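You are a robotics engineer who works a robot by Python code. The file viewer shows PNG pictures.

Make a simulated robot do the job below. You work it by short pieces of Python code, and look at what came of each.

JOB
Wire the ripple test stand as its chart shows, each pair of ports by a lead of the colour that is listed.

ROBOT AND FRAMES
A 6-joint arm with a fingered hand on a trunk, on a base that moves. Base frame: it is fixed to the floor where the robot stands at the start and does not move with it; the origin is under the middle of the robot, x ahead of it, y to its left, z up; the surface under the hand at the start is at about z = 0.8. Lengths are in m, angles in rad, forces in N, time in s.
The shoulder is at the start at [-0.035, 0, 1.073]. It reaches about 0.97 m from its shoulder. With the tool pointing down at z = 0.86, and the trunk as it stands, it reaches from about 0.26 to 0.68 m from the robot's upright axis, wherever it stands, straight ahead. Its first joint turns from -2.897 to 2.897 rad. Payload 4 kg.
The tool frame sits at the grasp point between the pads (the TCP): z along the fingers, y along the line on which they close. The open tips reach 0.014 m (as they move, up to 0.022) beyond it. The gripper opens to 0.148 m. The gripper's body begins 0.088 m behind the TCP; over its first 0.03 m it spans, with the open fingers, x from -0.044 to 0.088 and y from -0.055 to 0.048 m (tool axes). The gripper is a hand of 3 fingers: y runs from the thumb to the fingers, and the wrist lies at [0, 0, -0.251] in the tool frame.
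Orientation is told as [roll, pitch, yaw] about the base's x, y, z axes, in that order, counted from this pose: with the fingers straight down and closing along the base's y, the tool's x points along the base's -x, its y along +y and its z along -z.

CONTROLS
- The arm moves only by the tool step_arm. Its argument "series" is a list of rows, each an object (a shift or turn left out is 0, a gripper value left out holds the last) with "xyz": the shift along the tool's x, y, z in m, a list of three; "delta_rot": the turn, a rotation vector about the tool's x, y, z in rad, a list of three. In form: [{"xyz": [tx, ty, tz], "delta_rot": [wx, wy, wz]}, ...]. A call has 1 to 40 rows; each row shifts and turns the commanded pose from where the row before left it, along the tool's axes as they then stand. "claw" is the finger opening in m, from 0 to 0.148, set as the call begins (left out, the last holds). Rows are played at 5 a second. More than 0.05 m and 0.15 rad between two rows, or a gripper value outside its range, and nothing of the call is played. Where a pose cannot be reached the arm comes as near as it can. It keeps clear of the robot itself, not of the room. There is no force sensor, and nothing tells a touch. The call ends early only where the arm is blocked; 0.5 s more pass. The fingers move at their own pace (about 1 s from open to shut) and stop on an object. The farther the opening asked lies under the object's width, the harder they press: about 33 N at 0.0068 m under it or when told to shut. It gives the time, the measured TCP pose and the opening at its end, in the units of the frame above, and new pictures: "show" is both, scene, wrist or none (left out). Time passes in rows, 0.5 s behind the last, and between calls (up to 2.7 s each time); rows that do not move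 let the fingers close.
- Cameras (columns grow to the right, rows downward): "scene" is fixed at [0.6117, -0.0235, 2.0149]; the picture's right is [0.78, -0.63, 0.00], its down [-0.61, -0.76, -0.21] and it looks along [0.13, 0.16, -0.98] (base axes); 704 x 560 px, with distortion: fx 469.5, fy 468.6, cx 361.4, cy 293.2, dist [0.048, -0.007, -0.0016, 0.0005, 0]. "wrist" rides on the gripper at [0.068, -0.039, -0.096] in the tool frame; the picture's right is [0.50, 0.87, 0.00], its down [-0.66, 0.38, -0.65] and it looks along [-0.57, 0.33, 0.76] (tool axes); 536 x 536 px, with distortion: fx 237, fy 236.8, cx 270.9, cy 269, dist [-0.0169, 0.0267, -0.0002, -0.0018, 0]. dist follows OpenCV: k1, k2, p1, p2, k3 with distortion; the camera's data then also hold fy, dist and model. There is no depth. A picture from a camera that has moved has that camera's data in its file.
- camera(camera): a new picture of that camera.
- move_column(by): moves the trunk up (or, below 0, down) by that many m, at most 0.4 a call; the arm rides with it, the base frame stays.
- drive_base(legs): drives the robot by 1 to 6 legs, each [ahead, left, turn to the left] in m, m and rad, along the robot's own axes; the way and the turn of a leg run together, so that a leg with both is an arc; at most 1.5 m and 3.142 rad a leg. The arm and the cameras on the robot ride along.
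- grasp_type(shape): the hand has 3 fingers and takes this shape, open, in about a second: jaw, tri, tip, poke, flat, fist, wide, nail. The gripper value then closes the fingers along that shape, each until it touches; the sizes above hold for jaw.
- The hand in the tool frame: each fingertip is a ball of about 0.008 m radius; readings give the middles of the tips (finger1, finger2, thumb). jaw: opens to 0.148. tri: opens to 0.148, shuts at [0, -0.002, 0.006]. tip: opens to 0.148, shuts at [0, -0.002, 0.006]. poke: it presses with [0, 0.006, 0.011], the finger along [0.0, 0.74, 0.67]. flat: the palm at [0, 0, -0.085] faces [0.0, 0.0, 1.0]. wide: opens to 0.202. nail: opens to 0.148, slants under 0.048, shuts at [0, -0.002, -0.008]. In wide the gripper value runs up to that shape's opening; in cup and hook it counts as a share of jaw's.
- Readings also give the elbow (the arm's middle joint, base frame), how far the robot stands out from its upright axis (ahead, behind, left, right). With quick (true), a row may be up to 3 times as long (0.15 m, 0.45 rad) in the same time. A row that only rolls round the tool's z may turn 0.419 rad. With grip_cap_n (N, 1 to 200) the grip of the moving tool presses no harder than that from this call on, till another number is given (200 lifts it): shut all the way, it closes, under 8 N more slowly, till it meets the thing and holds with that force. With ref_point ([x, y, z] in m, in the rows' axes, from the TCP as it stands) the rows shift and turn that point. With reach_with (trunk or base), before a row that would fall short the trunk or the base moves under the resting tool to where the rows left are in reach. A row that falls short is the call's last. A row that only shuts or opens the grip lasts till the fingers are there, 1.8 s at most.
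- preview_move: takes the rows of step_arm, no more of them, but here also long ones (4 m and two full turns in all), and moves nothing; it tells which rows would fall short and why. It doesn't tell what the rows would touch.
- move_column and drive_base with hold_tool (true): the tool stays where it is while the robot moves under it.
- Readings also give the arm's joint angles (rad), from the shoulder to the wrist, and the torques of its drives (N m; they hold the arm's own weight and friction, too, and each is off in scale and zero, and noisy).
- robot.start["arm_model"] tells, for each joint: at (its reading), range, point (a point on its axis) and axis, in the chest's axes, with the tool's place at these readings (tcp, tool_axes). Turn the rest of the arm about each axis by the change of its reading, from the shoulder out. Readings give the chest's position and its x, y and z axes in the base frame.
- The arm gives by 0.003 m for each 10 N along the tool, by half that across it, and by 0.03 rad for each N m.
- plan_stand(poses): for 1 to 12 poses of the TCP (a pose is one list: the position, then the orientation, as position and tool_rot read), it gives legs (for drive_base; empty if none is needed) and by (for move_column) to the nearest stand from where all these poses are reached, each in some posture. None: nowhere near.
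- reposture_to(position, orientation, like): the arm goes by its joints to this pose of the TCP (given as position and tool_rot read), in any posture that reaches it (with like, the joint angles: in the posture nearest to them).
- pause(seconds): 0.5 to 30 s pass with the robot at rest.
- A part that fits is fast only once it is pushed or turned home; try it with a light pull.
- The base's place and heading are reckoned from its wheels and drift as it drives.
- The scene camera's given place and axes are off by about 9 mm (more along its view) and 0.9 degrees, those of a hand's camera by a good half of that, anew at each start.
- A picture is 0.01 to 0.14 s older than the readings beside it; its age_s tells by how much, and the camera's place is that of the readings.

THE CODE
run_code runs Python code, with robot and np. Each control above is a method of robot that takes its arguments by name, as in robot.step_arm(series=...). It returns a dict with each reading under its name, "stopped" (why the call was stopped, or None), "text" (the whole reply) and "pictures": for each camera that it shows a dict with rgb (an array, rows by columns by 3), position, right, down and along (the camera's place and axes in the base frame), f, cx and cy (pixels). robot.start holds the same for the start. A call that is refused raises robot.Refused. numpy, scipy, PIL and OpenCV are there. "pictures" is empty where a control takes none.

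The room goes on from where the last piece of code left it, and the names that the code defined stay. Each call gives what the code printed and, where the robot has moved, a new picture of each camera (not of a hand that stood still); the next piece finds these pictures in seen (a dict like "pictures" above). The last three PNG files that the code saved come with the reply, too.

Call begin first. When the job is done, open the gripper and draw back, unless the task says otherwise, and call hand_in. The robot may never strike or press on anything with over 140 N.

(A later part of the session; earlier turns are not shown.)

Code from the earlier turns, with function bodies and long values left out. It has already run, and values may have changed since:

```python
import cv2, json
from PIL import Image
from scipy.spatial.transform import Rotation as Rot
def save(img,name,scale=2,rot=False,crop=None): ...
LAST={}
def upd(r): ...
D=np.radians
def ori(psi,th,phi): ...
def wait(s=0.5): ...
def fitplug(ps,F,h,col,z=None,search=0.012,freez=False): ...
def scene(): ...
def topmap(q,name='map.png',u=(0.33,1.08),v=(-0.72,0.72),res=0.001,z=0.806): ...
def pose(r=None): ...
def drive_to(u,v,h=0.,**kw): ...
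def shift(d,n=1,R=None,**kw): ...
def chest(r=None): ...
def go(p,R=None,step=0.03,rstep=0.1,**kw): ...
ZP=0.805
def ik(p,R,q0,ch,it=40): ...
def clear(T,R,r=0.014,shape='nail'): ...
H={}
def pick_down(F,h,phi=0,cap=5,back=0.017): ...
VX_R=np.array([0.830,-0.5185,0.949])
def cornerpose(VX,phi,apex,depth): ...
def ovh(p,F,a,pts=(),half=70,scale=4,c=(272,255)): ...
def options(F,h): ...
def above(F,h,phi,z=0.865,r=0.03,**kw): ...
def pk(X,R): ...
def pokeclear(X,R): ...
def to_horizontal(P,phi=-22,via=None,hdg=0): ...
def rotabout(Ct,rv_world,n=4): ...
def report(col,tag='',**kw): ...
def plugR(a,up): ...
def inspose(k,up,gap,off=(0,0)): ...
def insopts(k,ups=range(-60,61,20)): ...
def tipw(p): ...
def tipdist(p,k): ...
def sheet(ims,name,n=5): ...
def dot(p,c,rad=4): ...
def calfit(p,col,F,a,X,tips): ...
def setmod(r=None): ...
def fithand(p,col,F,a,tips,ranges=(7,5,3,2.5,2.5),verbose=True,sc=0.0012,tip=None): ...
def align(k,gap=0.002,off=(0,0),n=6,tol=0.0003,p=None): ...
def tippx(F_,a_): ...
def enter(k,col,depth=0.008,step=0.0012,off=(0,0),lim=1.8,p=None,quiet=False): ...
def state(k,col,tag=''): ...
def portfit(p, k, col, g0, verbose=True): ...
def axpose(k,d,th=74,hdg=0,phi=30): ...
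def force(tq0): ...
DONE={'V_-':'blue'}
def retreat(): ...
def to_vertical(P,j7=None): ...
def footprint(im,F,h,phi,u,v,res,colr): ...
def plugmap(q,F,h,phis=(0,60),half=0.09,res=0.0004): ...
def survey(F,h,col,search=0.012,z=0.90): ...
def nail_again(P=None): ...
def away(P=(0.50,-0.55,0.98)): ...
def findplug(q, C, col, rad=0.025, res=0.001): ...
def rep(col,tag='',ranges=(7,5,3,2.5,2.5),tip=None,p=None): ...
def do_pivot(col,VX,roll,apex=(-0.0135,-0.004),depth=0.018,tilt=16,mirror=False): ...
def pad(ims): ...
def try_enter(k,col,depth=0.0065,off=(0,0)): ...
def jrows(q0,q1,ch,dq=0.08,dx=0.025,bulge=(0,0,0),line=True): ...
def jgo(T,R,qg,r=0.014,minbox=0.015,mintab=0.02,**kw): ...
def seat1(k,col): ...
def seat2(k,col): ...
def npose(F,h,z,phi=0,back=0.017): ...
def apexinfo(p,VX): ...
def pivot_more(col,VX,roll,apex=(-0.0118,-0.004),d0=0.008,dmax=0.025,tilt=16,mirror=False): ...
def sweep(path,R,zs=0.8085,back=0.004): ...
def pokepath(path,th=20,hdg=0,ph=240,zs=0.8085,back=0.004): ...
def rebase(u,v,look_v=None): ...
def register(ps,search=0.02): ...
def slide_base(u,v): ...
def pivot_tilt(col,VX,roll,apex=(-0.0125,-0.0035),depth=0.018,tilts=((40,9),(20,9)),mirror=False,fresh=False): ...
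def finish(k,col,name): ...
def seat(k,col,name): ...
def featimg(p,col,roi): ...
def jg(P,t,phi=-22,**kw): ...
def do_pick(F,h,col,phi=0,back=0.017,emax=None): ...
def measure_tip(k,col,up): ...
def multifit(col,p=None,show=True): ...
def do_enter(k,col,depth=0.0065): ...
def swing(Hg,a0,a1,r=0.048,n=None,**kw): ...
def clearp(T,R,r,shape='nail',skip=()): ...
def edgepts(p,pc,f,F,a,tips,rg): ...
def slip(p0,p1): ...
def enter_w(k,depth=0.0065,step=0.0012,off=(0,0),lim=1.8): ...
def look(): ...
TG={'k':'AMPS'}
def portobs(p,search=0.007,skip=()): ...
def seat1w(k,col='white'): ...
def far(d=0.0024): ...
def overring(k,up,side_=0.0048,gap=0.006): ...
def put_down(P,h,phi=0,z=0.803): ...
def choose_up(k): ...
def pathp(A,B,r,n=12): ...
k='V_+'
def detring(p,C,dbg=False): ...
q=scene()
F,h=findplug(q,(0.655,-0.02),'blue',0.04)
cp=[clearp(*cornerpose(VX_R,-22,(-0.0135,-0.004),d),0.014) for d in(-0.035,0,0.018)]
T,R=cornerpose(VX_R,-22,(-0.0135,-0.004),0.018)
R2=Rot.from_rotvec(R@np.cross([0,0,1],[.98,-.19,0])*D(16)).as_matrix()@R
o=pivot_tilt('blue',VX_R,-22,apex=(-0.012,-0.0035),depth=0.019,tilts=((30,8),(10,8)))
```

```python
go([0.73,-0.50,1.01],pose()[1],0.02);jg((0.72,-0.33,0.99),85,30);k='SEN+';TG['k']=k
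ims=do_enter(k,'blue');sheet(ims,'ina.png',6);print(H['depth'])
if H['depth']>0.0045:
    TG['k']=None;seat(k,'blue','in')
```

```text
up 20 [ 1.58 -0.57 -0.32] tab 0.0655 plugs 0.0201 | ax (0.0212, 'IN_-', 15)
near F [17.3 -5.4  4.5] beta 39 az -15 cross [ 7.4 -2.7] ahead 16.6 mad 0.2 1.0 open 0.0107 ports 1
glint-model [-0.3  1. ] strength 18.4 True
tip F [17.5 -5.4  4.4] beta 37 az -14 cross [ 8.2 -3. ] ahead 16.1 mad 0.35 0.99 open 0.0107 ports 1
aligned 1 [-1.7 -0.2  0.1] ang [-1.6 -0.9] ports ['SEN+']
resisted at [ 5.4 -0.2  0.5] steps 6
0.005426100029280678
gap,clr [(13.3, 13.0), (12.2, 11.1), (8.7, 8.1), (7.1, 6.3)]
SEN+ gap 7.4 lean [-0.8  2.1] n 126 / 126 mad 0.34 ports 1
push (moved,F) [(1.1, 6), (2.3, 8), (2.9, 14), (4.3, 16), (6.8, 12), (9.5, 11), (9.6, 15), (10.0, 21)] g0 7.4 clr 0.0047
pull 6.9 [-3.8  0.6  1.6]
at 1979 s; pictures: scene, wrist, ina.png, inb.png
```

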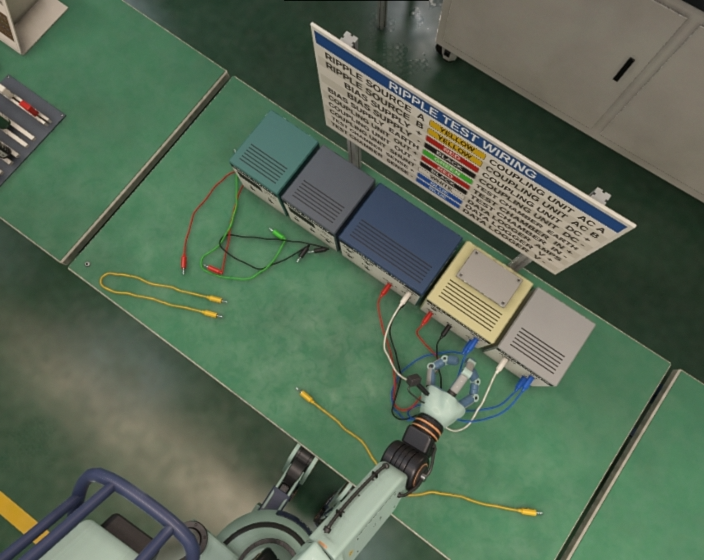

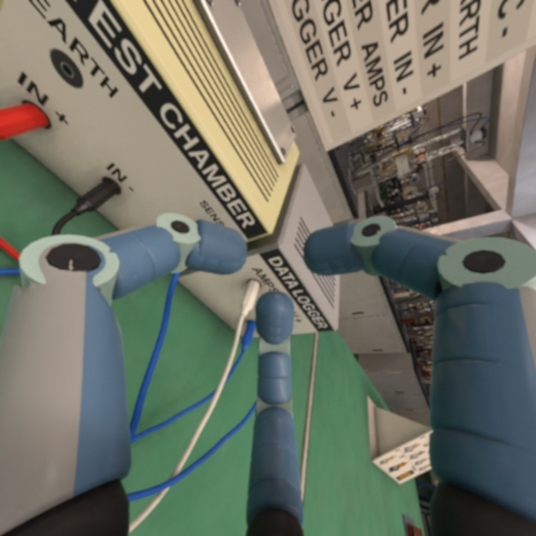

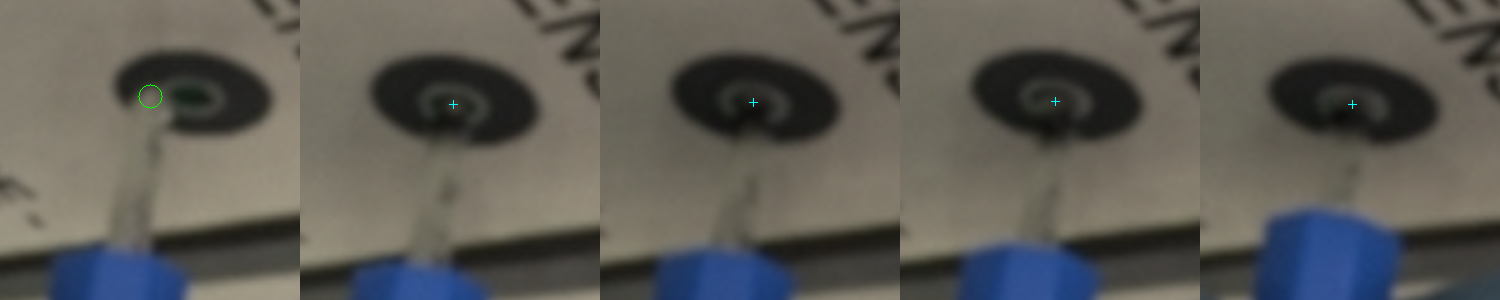

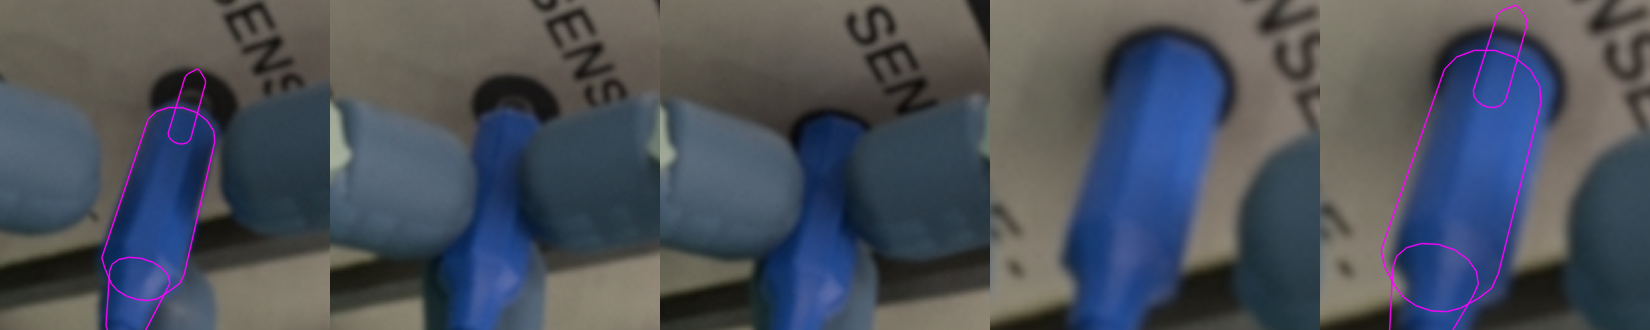

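```python
to_vertical([0.60,-0.30,0.99])
D0=dict(DONE);H['Ft']=np.array([.0175,-.0055,.004]);H['at']=np.array([.61,-.15,.78]);H['at']/=np.linalg.norm(H['at'])
def trial(k,extra):
    DONE.clear();DONE.update(D0);DONE.update({e:'x' for e in extra})
    L=[(up,round(1e3*min(clearp(*inspose(k,up,g),0.016)[0] for g in(0.0,-0.012))),round(1e3*clear(*inspose(k,up,0),0.013)[2])) for up in(0,10,20,30)]
    print(k,extra,[tuple(map(int,l)) for l in L],'ax',clearp(*axpose(k,0.02,76),0.024));DONE.clear();DONE.update(D0)
trial('IN_-',[]) if False else None
trial('BS_-',['BS_+']);trial('BS_-',['BS_E']);trial('BS_-',['BS_+','BS_E']);trial('BS_E',['BS_-','DC_+']);trial('DC_-',['DC_+']);trial('DC_-',[]);trial('DC_+',['DC_-','BS_E']);trial('TC_E',[])
trial('AC_A',['AC_B','DC_+','DC_-','BS_E']);trial('AC_B',['DC_+','DC_-','BS_E']);trial('RS_B',['BS_+']);trial('RS_A',['RS_B'])
rebase(0.129,0.20,0.1)
above(np.array([0.55,-0.02,ZP]),90,0,z=0.96)
topmap(scene(),'map.png',u=(0.5,0.95),v=(0.03,0.58),res=0.0004)
```

```text
BS_- ['BS_+'] [(0, -10, 10), (10, -11, 15), (20, -3, 16), (30, 6, 12)] ax (0.0051, 'BS_+', 15)
BS_- ['BS_E'] [(0, 22, 10), (10, 20, 15), (20, 14, 16), (30, 9, 12)] ax (0.0051, 'BS_E', 9)
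BS_- ['BS_+', 'BS_E'] [(0, -10, 10), (10, -11, 15), (20, -3, 16), (30, 6, 12)] ax (0.0051, 'BS_E', 9)
BS_E ['BS_-', 'DC_+'] [(0, -11, 10), (10, -11, 15), (20, -3, 16), (30, 6, 12)] ax (0.0051, 'BS_-', 15)
DC_- ['DC_+'] [(0, -9, 10), (10, -11, 15), (20, -2, 16), (30, 7, 12)] ax (0.0069, 'DC_+', 15)
DC_- [] [(0, 39, 10), (10, 35, 15), (20, 30, 16), (30, 25, 12)] ax (0.0166, 'OUT+', 10)
DC_+ ['DC_-', 'BS_E'] [(0, 2, 10), (10, 1, 15), (20, 6, 16), (30, 13, 12)] ax (0.0069, 'DC_-', 9)
TC_E [] [(0, 2, 60), (10, 0, 65), (20, 6, 66), (30, 13, 62)] ax (0.0151, 'IN_-', 9)
AC_A ['AC_B', 'DC_+', 'DC_-', 'BS_E'] [(0, 18, 60), (10, 23, 65), (20, 17, 66), (30, 13, 62)] ax (0.0069, 'AC_B', 9)
AC_B ['DC_+', 'DC_-', 'BS_E'] [(0, 18, 60), (10, 23, 65), (20, 19, 66), (30, 11, 62)] ax (0.0151, 'DC_+', 15)
RS_B ['BS_+'] [(0, 53, 10), (10, 49, 15), (20, 43, 16), (30, 39, 12)] ax (0.028, 'BS_+', 10)
RS_A ['RS_B'] [(0, 30, 10), (10, 27, 15), (20, 21, 16), (30, 16, 12)] ax (0.0095, 'RS_B', 9)
drive None [ 0.122  0.204 -0.001]
reg [8, 9] [-0.0042 -0.0017  0.0015] cost 4.8
at 2005 s; pictures: scene, wrist, map.png
```

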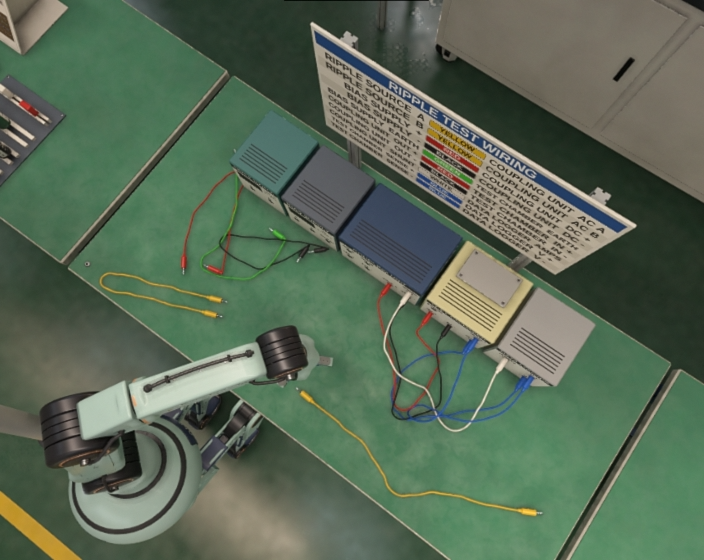

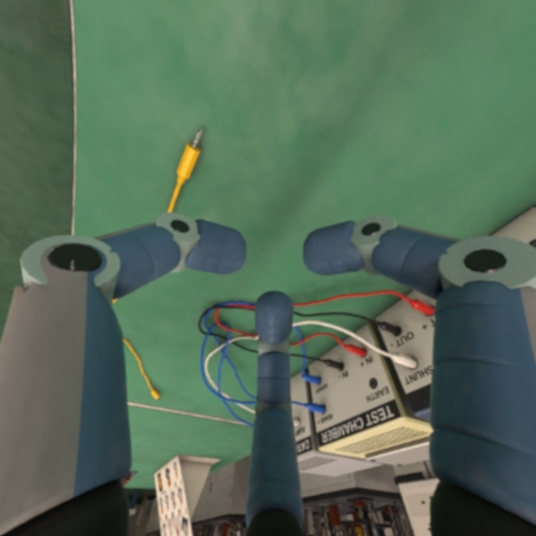

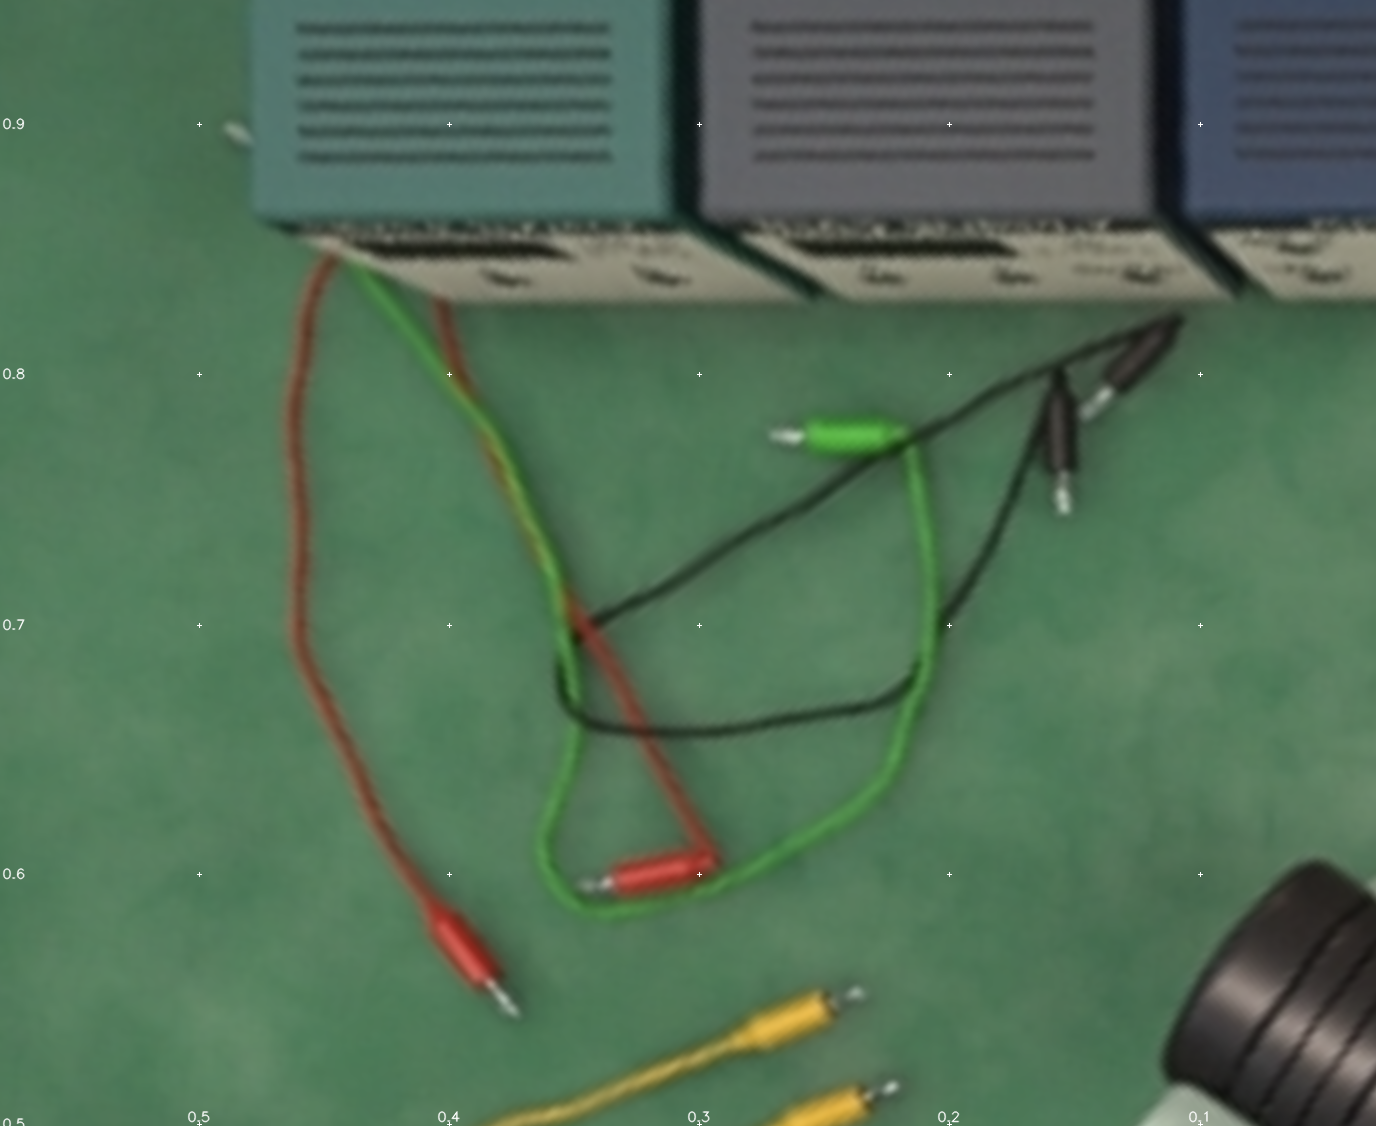

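```python
q=scene();F,h=findplug(q,(0.57,0.392),'red',0.025);options(F,h)
Image.fromarray(plugmap(q,F,h,phis=(0,),half=0.09)).save('pm.png')
T,R=npose(F,h,0.865,0);above(F,h,0,claw=0.030);p=look();F,h,e=fitplug(p,F,h,'red',search=0.012);print(F,h,e)
Image.fromarray(plugmap(q,F,h,phis=(0,),half=0.09)).save('pm.png')
```

```text
found [0.5607 0.3881 0.805 ] -144 0.11
0 clear 0.2102 25 J7 -1.69 J4 1.56 err 0.0
60 clear 0.1818 42 J7 -2.76 J4 1.56 err 0.0
180 clear 0.1882 4 J7 1.43 J4 1.56 err 0.0
240 clear 0.2102 21 J7 0.4 J4 1.56 err 0.0
[0.5579 0.3848 0.805 ] -143.54004856955322 0.06851435976923889
at 2009 s; pictures: scene, wrist, pm.png
```

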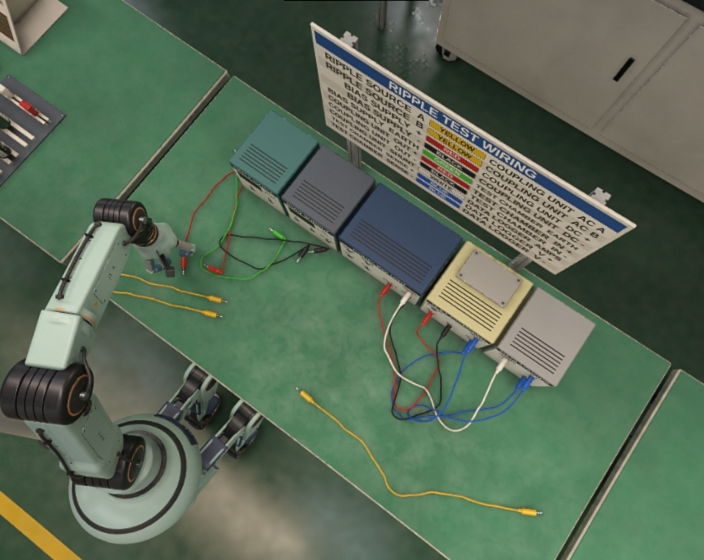

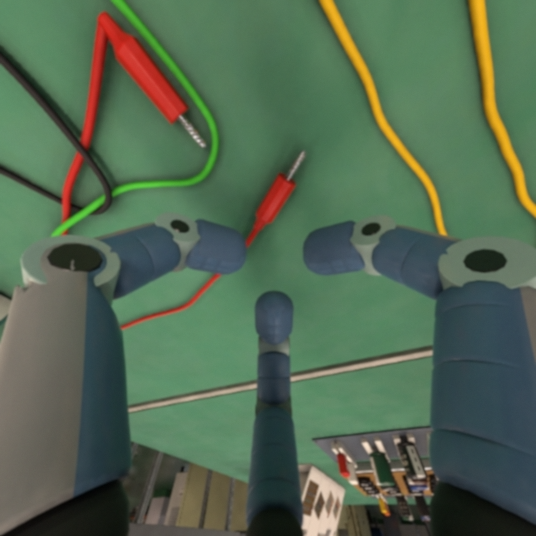

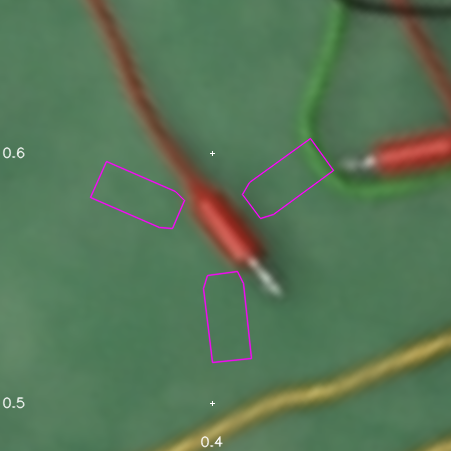

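```python
o=[cv2.resize(x,(330,330)) for x in pick_down(F,h,0)];shift([0,0,0.03],3)
to_horizontal([0.69,0.37,1.07],phi=-22,via=[0.60,0.40,0.96]);ims=[]
for P,t in [((0.71,0.35,1.22),98),((0.71,0.34,1.35),104)]:
    go(P,ori(0,t,-22),0.014);wait();print(LAST['opening'],pose()[0]);ims.append(cv2.resize(scene()['rgb'][100:340,80:370],(870,720),interpolation=cv2.INTER_CUBIC))
Image.fromarray(np.hstack(ims)).save('s.png')
```

```text
down [0.0003 0.001  0.0016] [ 0.0178 -0.0046 -0.0049]
held 0.0159 [[0.0113, 0.0064, -0.0086], [-0.0129, 0.007, -0.0093], [-0.0002, -0.0171, -0.008]]
0.0167 [0.7073 0.3498 1.2198]
0.0167 [0.7098 0.3388 1.3499]
at 2035 s; pictures: scene, wrist, s.png
```

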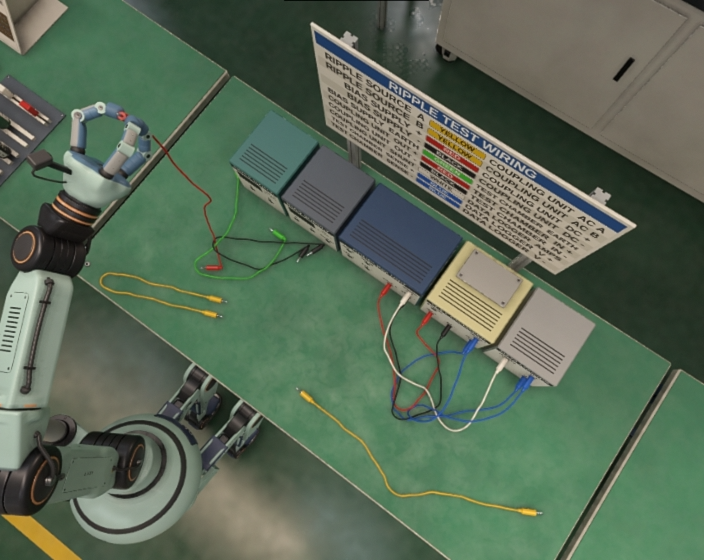

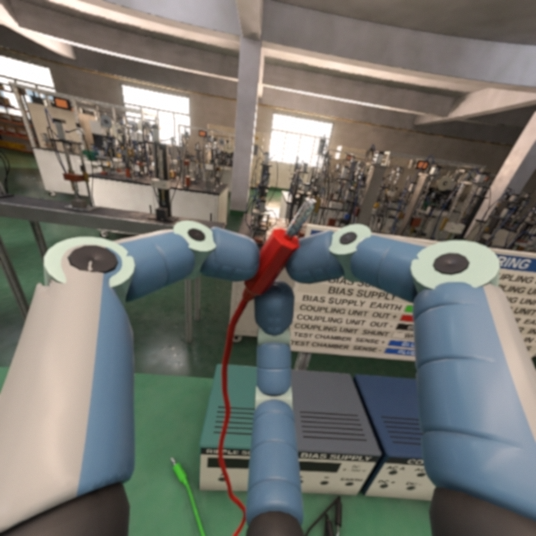

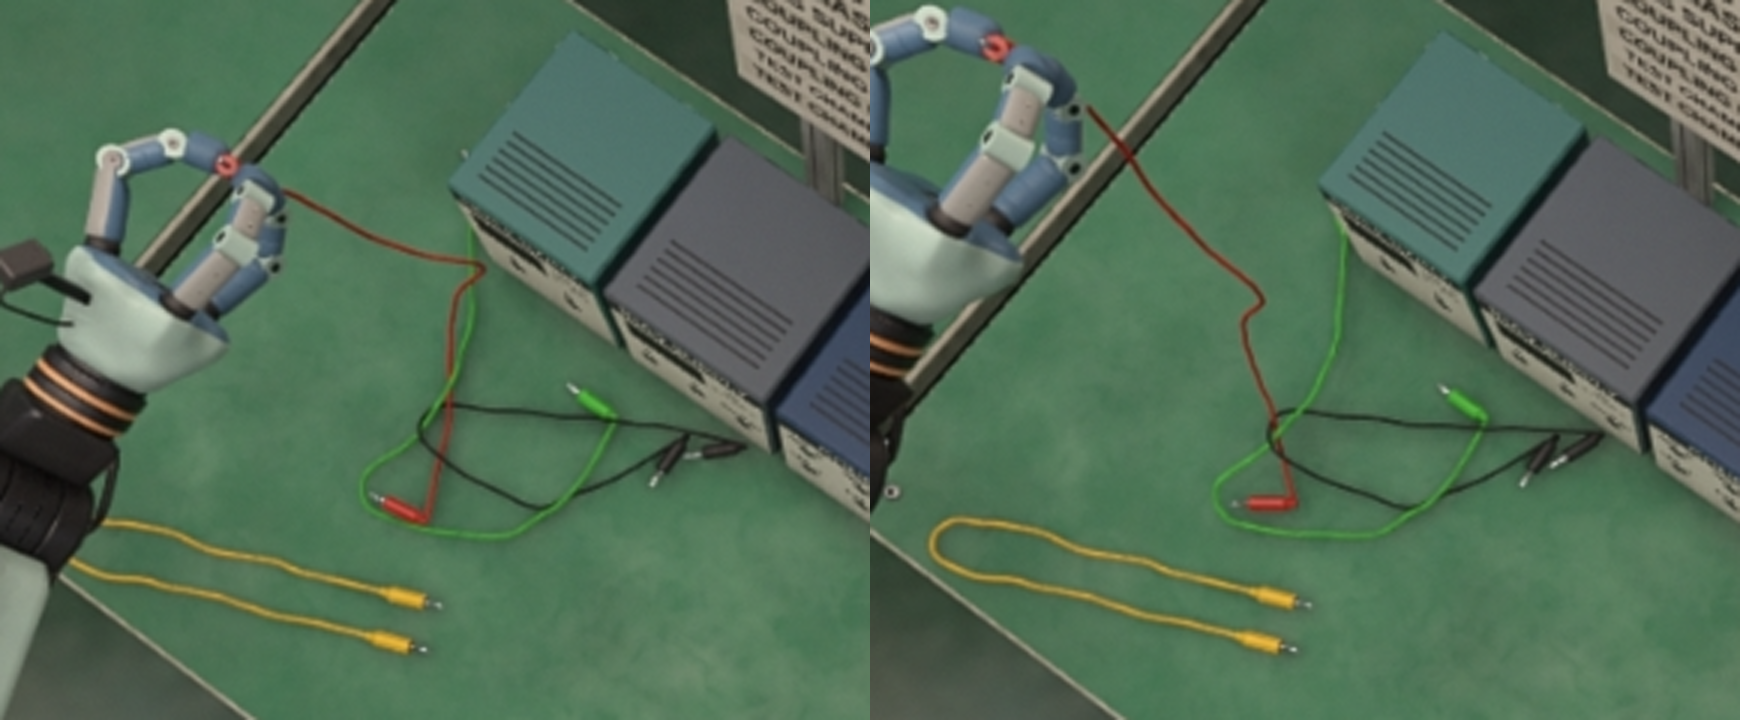

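```python
ims=[]
for P,t in [((0.69,0.33,1.43),108),((0.67,0.33,1.50),113),((0.66,0.33,1.57),119)]:
    go(P,ori(0,t,-22),0.010);wait();print(LAST['opening'],pose()[0]);ims.append(cv2.resize(scene()['rgb'][100:340,80:370],(660,546),interpolation=cv2.INTER_CUBIC))
Image.fromarray(np.hstack(ims)).save('s.png')
```

```text
0.0167 [0.6902 0.3322 1.4303]
0.0167 [0.6702 0.3283 1.4994]
0.0167 [0.6608 0.3306 1.5701]
at 2043 s; pictures: scene, wrist, s.png
```

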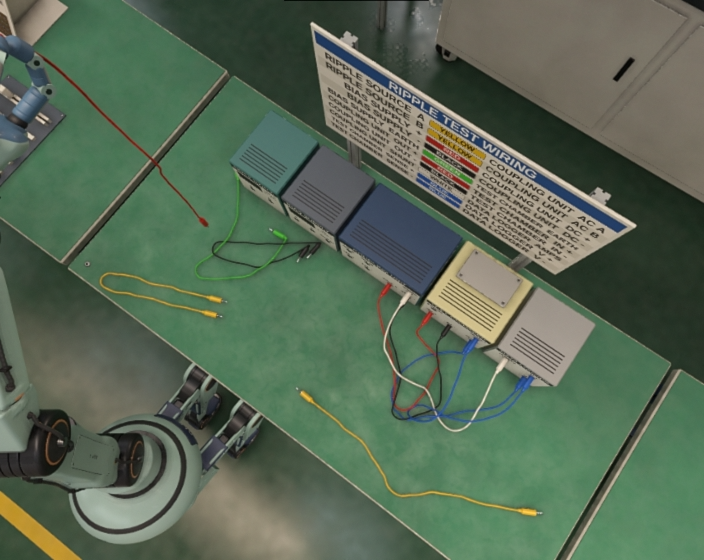

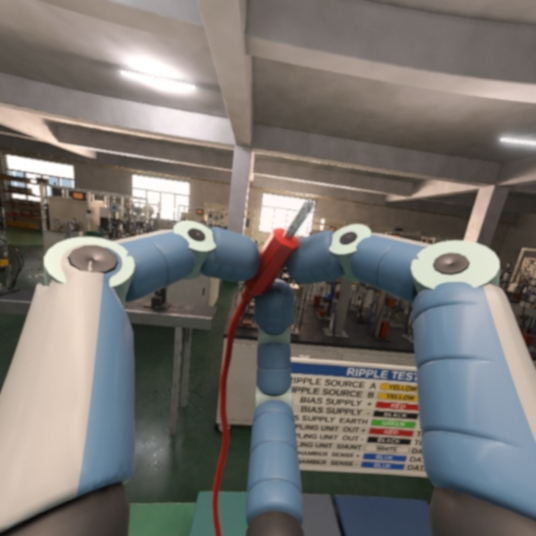

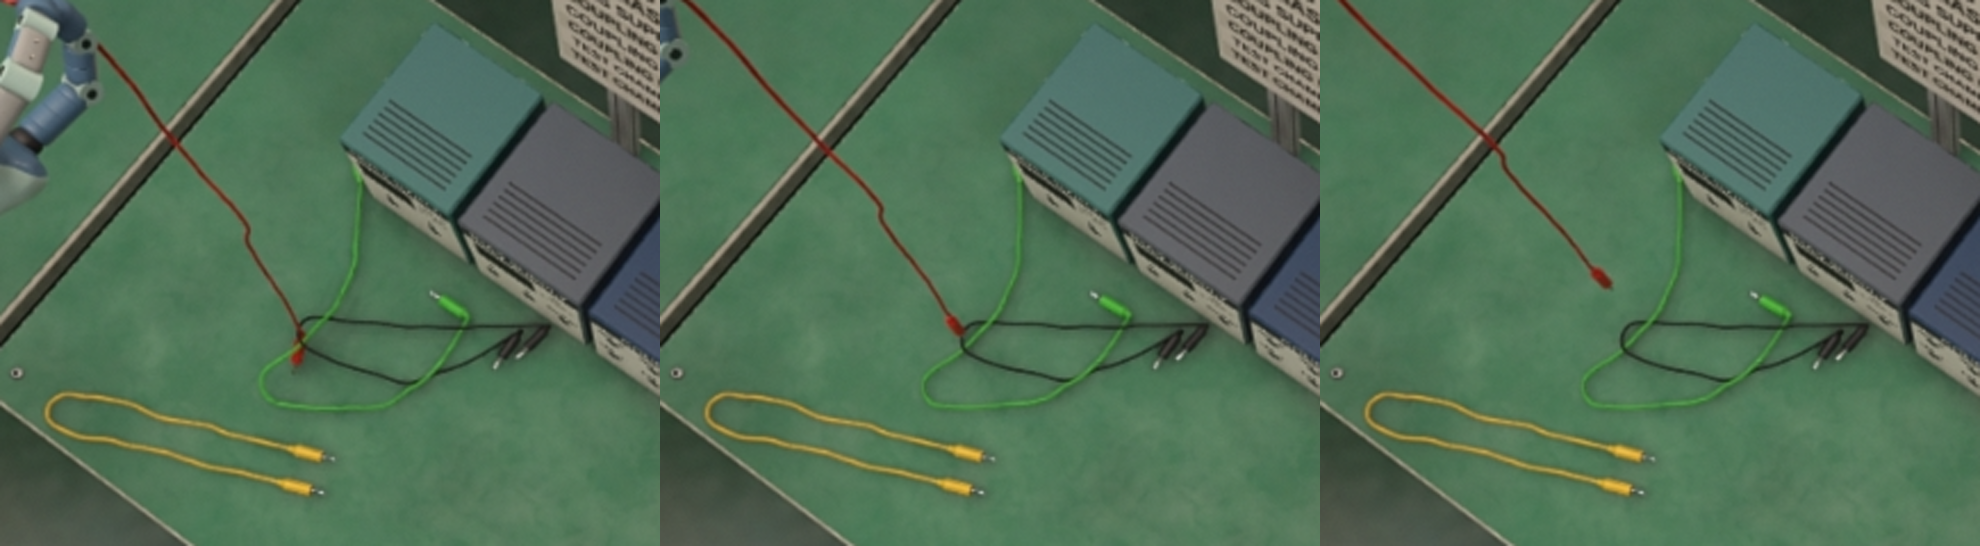

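```python
drive_to(0.129,0.34);upd(robot.pause(seconds=3));T,R=pose();print(T)
q0=np.array(LAST['joint angles'])
W=[((0.74,0.53,1.54),118),((0.83,0.54,1.49),116),((0.82,0.54,1.42),110),((0.76,0.54,1.31),102),((0.69,0.53,1.19),95)]
for P,t in W:
    q0,e=ik(np.array(P),ori(0,t,-22),q0,chest());print(P,q0.round(2),round(e,4))
```

```text
drive None [ 0.13   0.335 -0.001]
[0.6647 0.4669 1.5688]
(0.74, 0.53, 1.54) [-0.65  0.23  0.    0.49  1.59 -0.47 -0.11] 0.0
(0.83, 0.54, 1.49) [-0.53  0.57  0.    0.06  2.14 -0.42 -0.59] 0.1273
(0.82, 0.54, 1.42) [-0.54  0.23  0.    0.77  1.36 -0.45  0.29] 0.0
(0.76, 0.54, 1.31) [-0.61 -0.04  0.    1.41  1.07 -0.63  0.68] 0.0
(0.69, 0.53, 1.19) [-0.68 -0.21  0.    1.88  0.98 -0.8   0.89] 0.0
at 2048 s; pictures: scene, wrist
```

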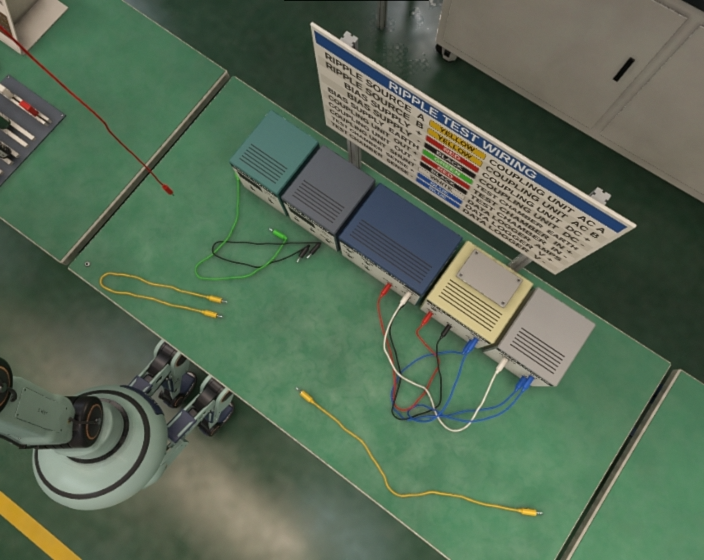

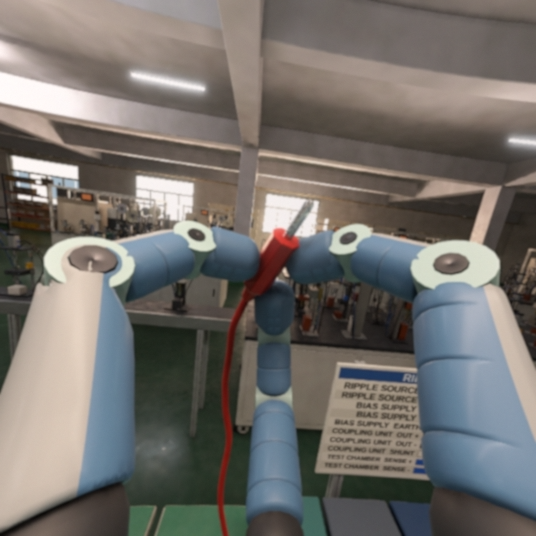

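```python
for P,t in [((0.72,0.52,1.53),118),((0.785,0.54,1.47),114),((0.80,0.54,1.41),110),((0.76,0.54,1.31),102),((0.70,0.535,1.19),95),((0.67,0.53,1.08),90)]:
    go(P,ori(0,t,-22),0.018)
to_vertical([0.59,0.52,0.98]);print(LAST['joint angles'])
save(scene()['rgb'],'s.png',3,crop=(30,80,380,360))
```

```text
[-0.457, 0.117, 0.0, 1.251, -0.105, 1.555, 1.122]
at 2067 s; pictures: scene, wrist, s.png
```

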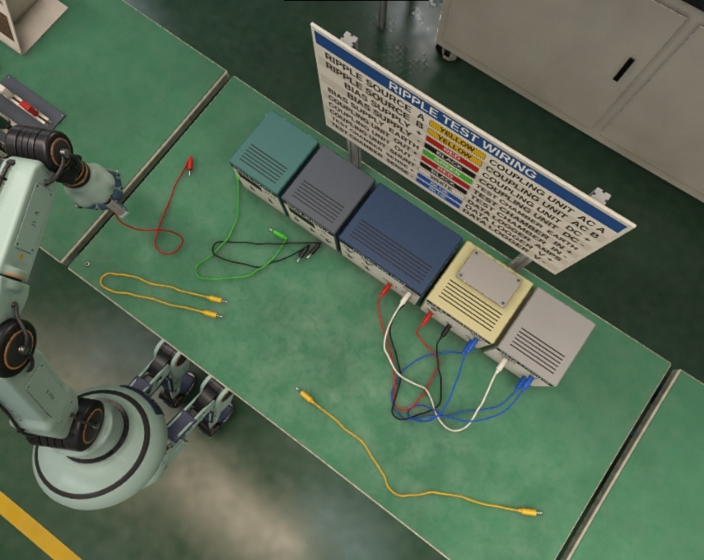

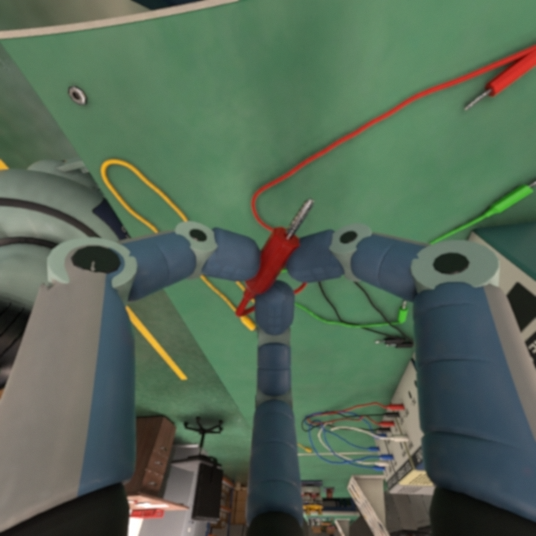

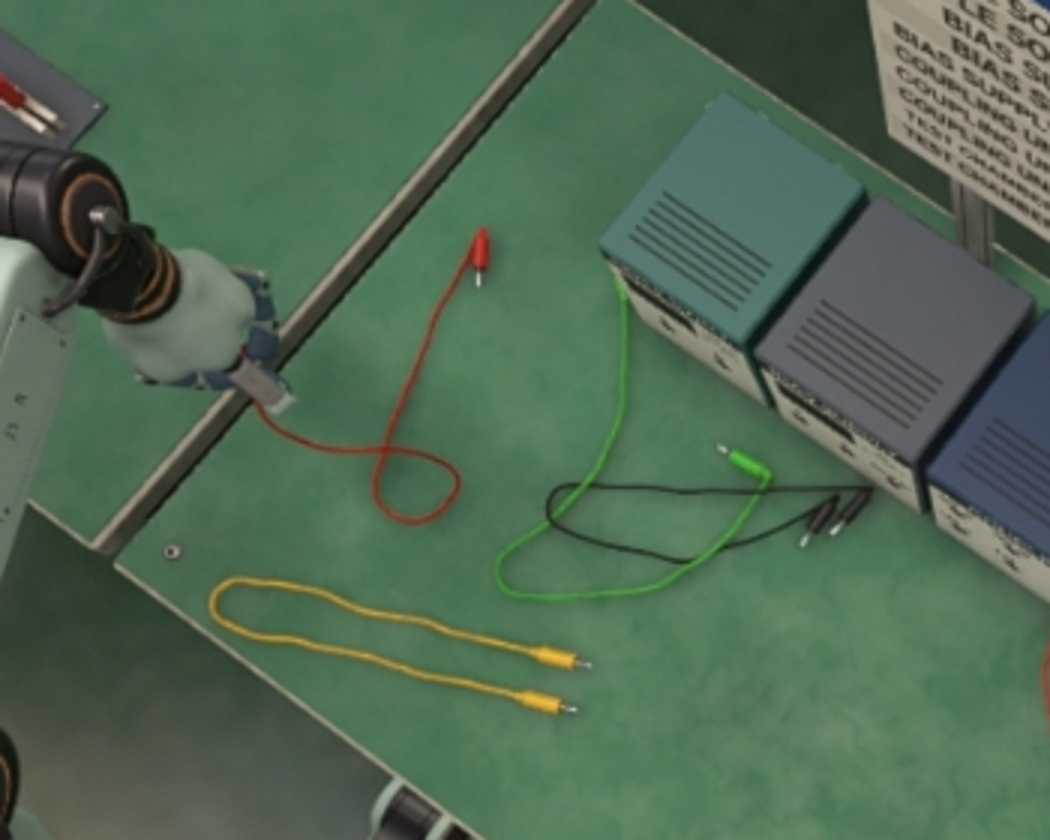

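```python
put_down((0.535,0.585),125)
shift([0,0,0.08],3)
rebase(0.129,0.18,0.1)
above(np.array([0.55,-0.05,ZP]),90,0,z=0.96)
topmap(scene(),'map.png',u=(0.38,0.95),v=(-0.1,0.65),res=0.0005)
```

```text
drive None [ 0.133  0.181 -0.002]
reg [8, 9] [-0.003  -0.0003 -0.0011] cost 3.4
at 2091 s; pictures: scene, wrist, map.png
```

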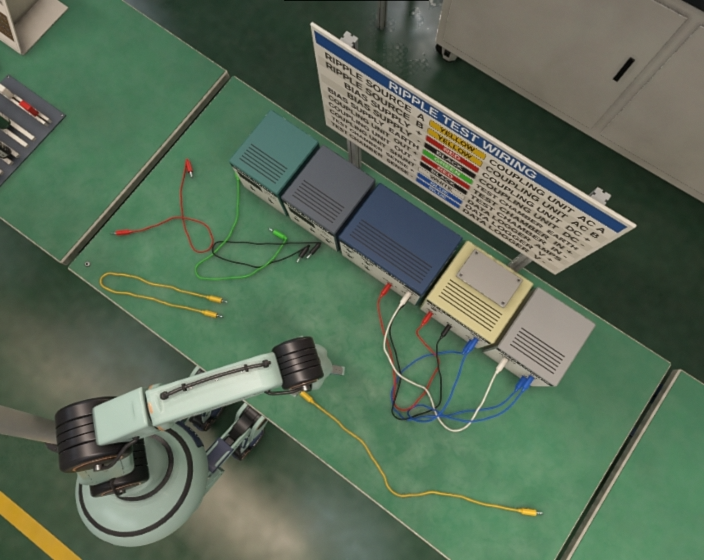

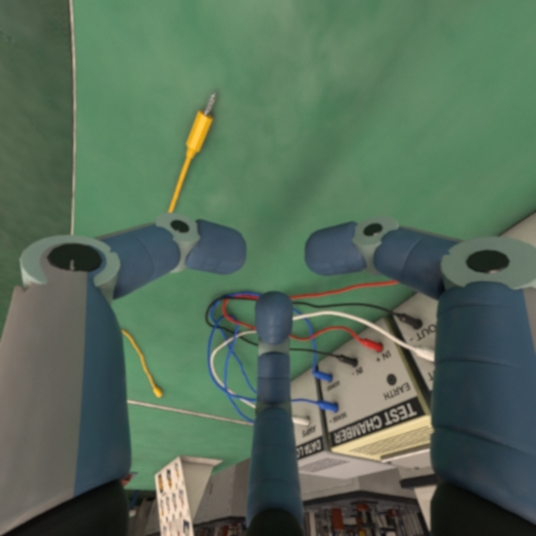

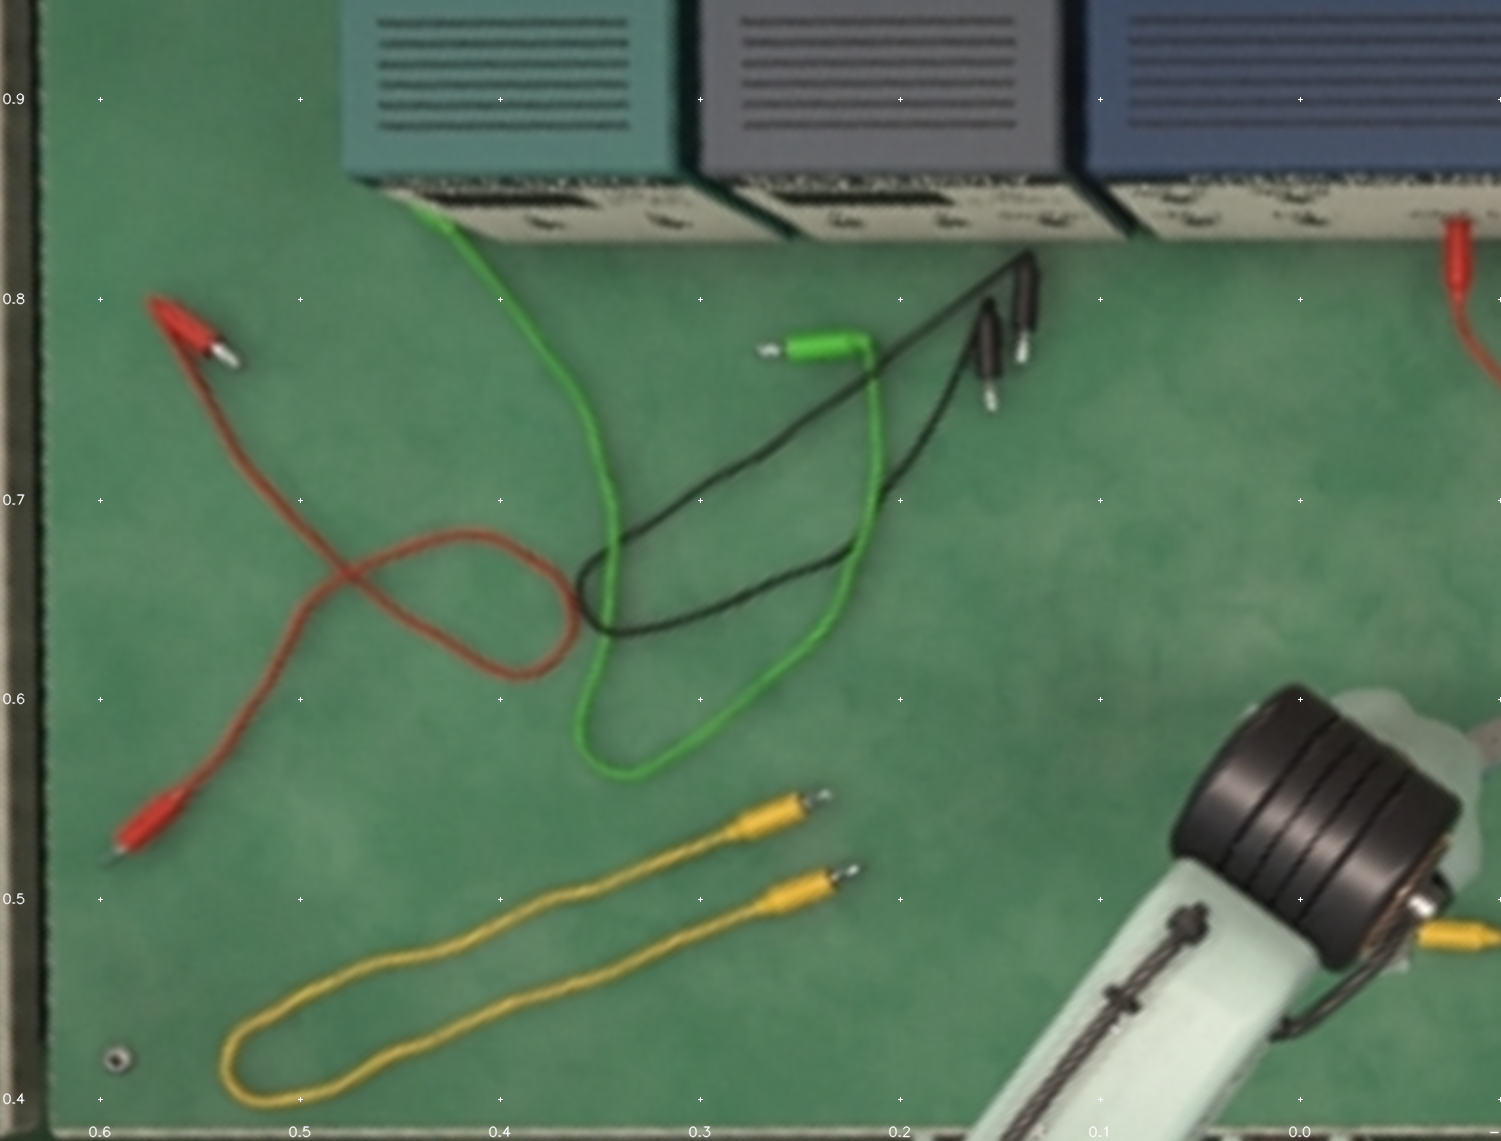

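```python
pokepath([(0.615,0.295),(0.612,0.2),(0.585,0.07)],th=12,hdg=0,ph=190,back=0.03)
T,R=pose();go([0.53,-0.08,0.95],R,0.03)
topmap(scene(),'map.png',u=(0.38,0.95),v=(-0.1,0.65),res=0.0005)
```

```text
at 2110 s; pictures: scene, wrist, map.png
```

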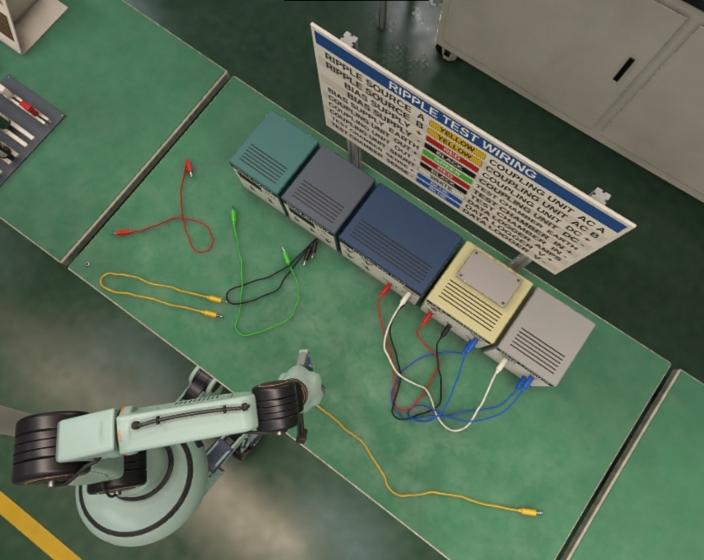

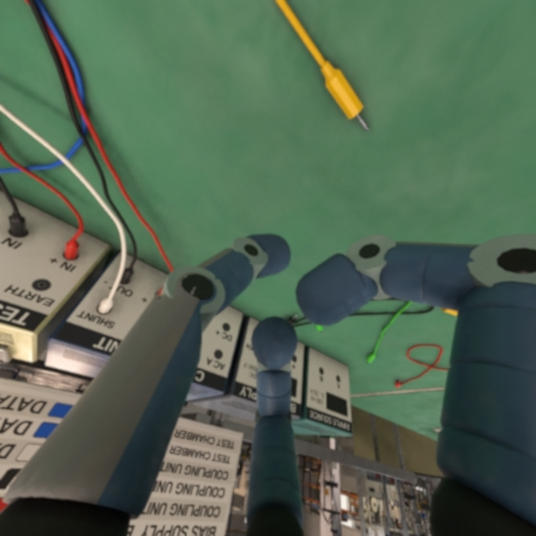

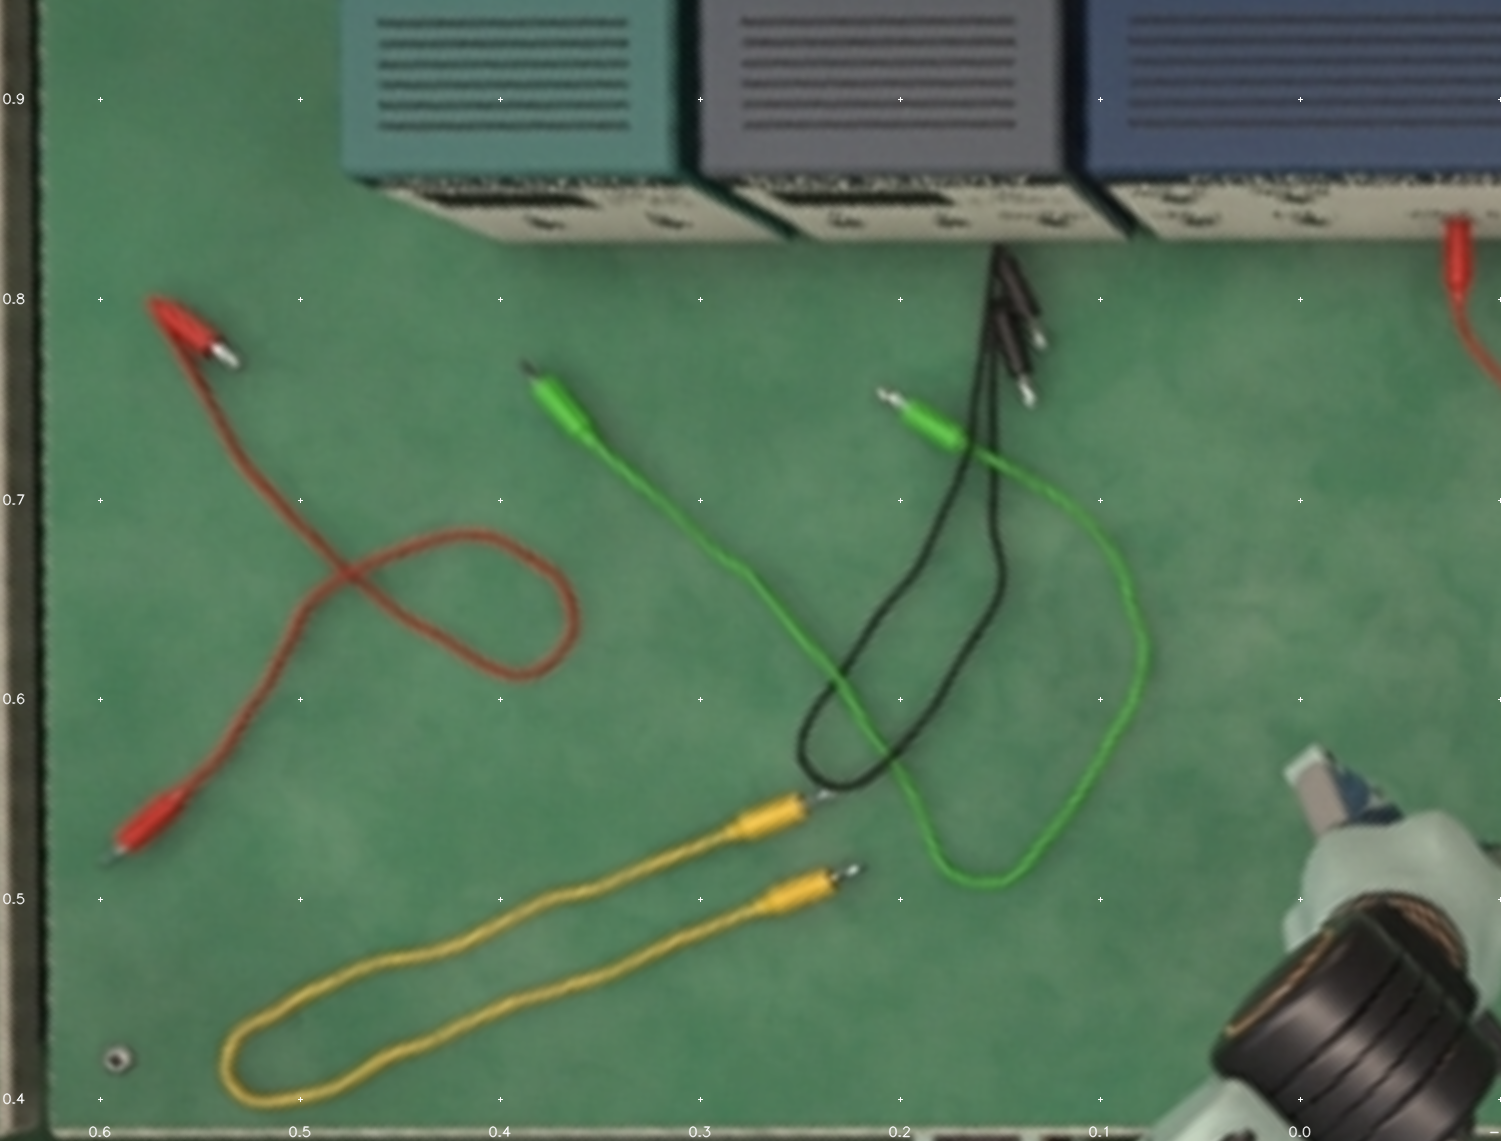

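```python
q=scene();F,h=findplug(q,(0.748,0.37),'green',0.025);options(F,h)
Image.fromarray(plugmap(q,F,h,phis=(0,),half=0.09)).save('pm.png')
```

```text
found [0.7552 0.3776 0.805 ] 43 0.12
0 clear 0.0206 4 J7 1.13 J4 0.71 err 0.0
60 clear 0.0415 10 J7 0.1 J4 0.74 err 0.0
180 clear 0.0415 16 J7 -2.0 J4 0.74 err 0.0
240 clear 0.0052 42 J7 -3.06 J4 0.71 err 0.0
at 2110 s; pictures: pm.png
```

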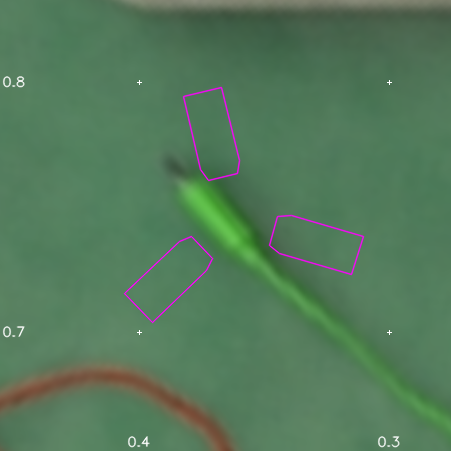

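```python
o=do_pick(F,h,'green',0,emax=0.3);shift([-0.01,0,0.03],3);p=rep('green','held');o.append(ovh(p,H['Ft'],H['at'],half=55,scale=3,c=(275,258)));sheet(o,'pick.png',4)
to_horizontal([0.67,0.28,1.07],phi=-22,via=[0.66,0.32,0.95]);ims=[]
for P,t in [((0.66,0.25,1.20),98),((0.66,0.23,1.32),104)]:
    go(P,ori(0,t,-22),0.014);wait();print(LAST['opening'],pose()[0]);ims.append(cv2.resize(scene()['rgb'][140:380,80:370],(870,720),interpolation=cv2.INTER_CUBIC))
Image.fromarray(np.hstack(ims)).save('s.png')
```

```text
plug [0.7572 0.3777 0.805 ] 42.0 res 0.073 moved [0.002 0.   ] ports 4 clear 0.0186
down [-0.0008  0.0003  0.0013] [ 0.0174 -0.0033 -0.0052]
held 0.0168 [[0.0108, 0.0075, -0.0085], [-0.0129, 0.0069, -0.009], [-0.0003, -0.0167, -0.0088]]
held F [19.4 -5.7 -8. ] beta 91 az -4 cross [17.8 -5.6] ahead 1.7 mad 0.32 1.0 open 0.0171 ports 1
0.0172 [0.659  0.25   1.2007]
0.0172 [0.662  0.2298 1.3203]
at 2144 s; pictures: scene, wrist, pick.png, s.png
```

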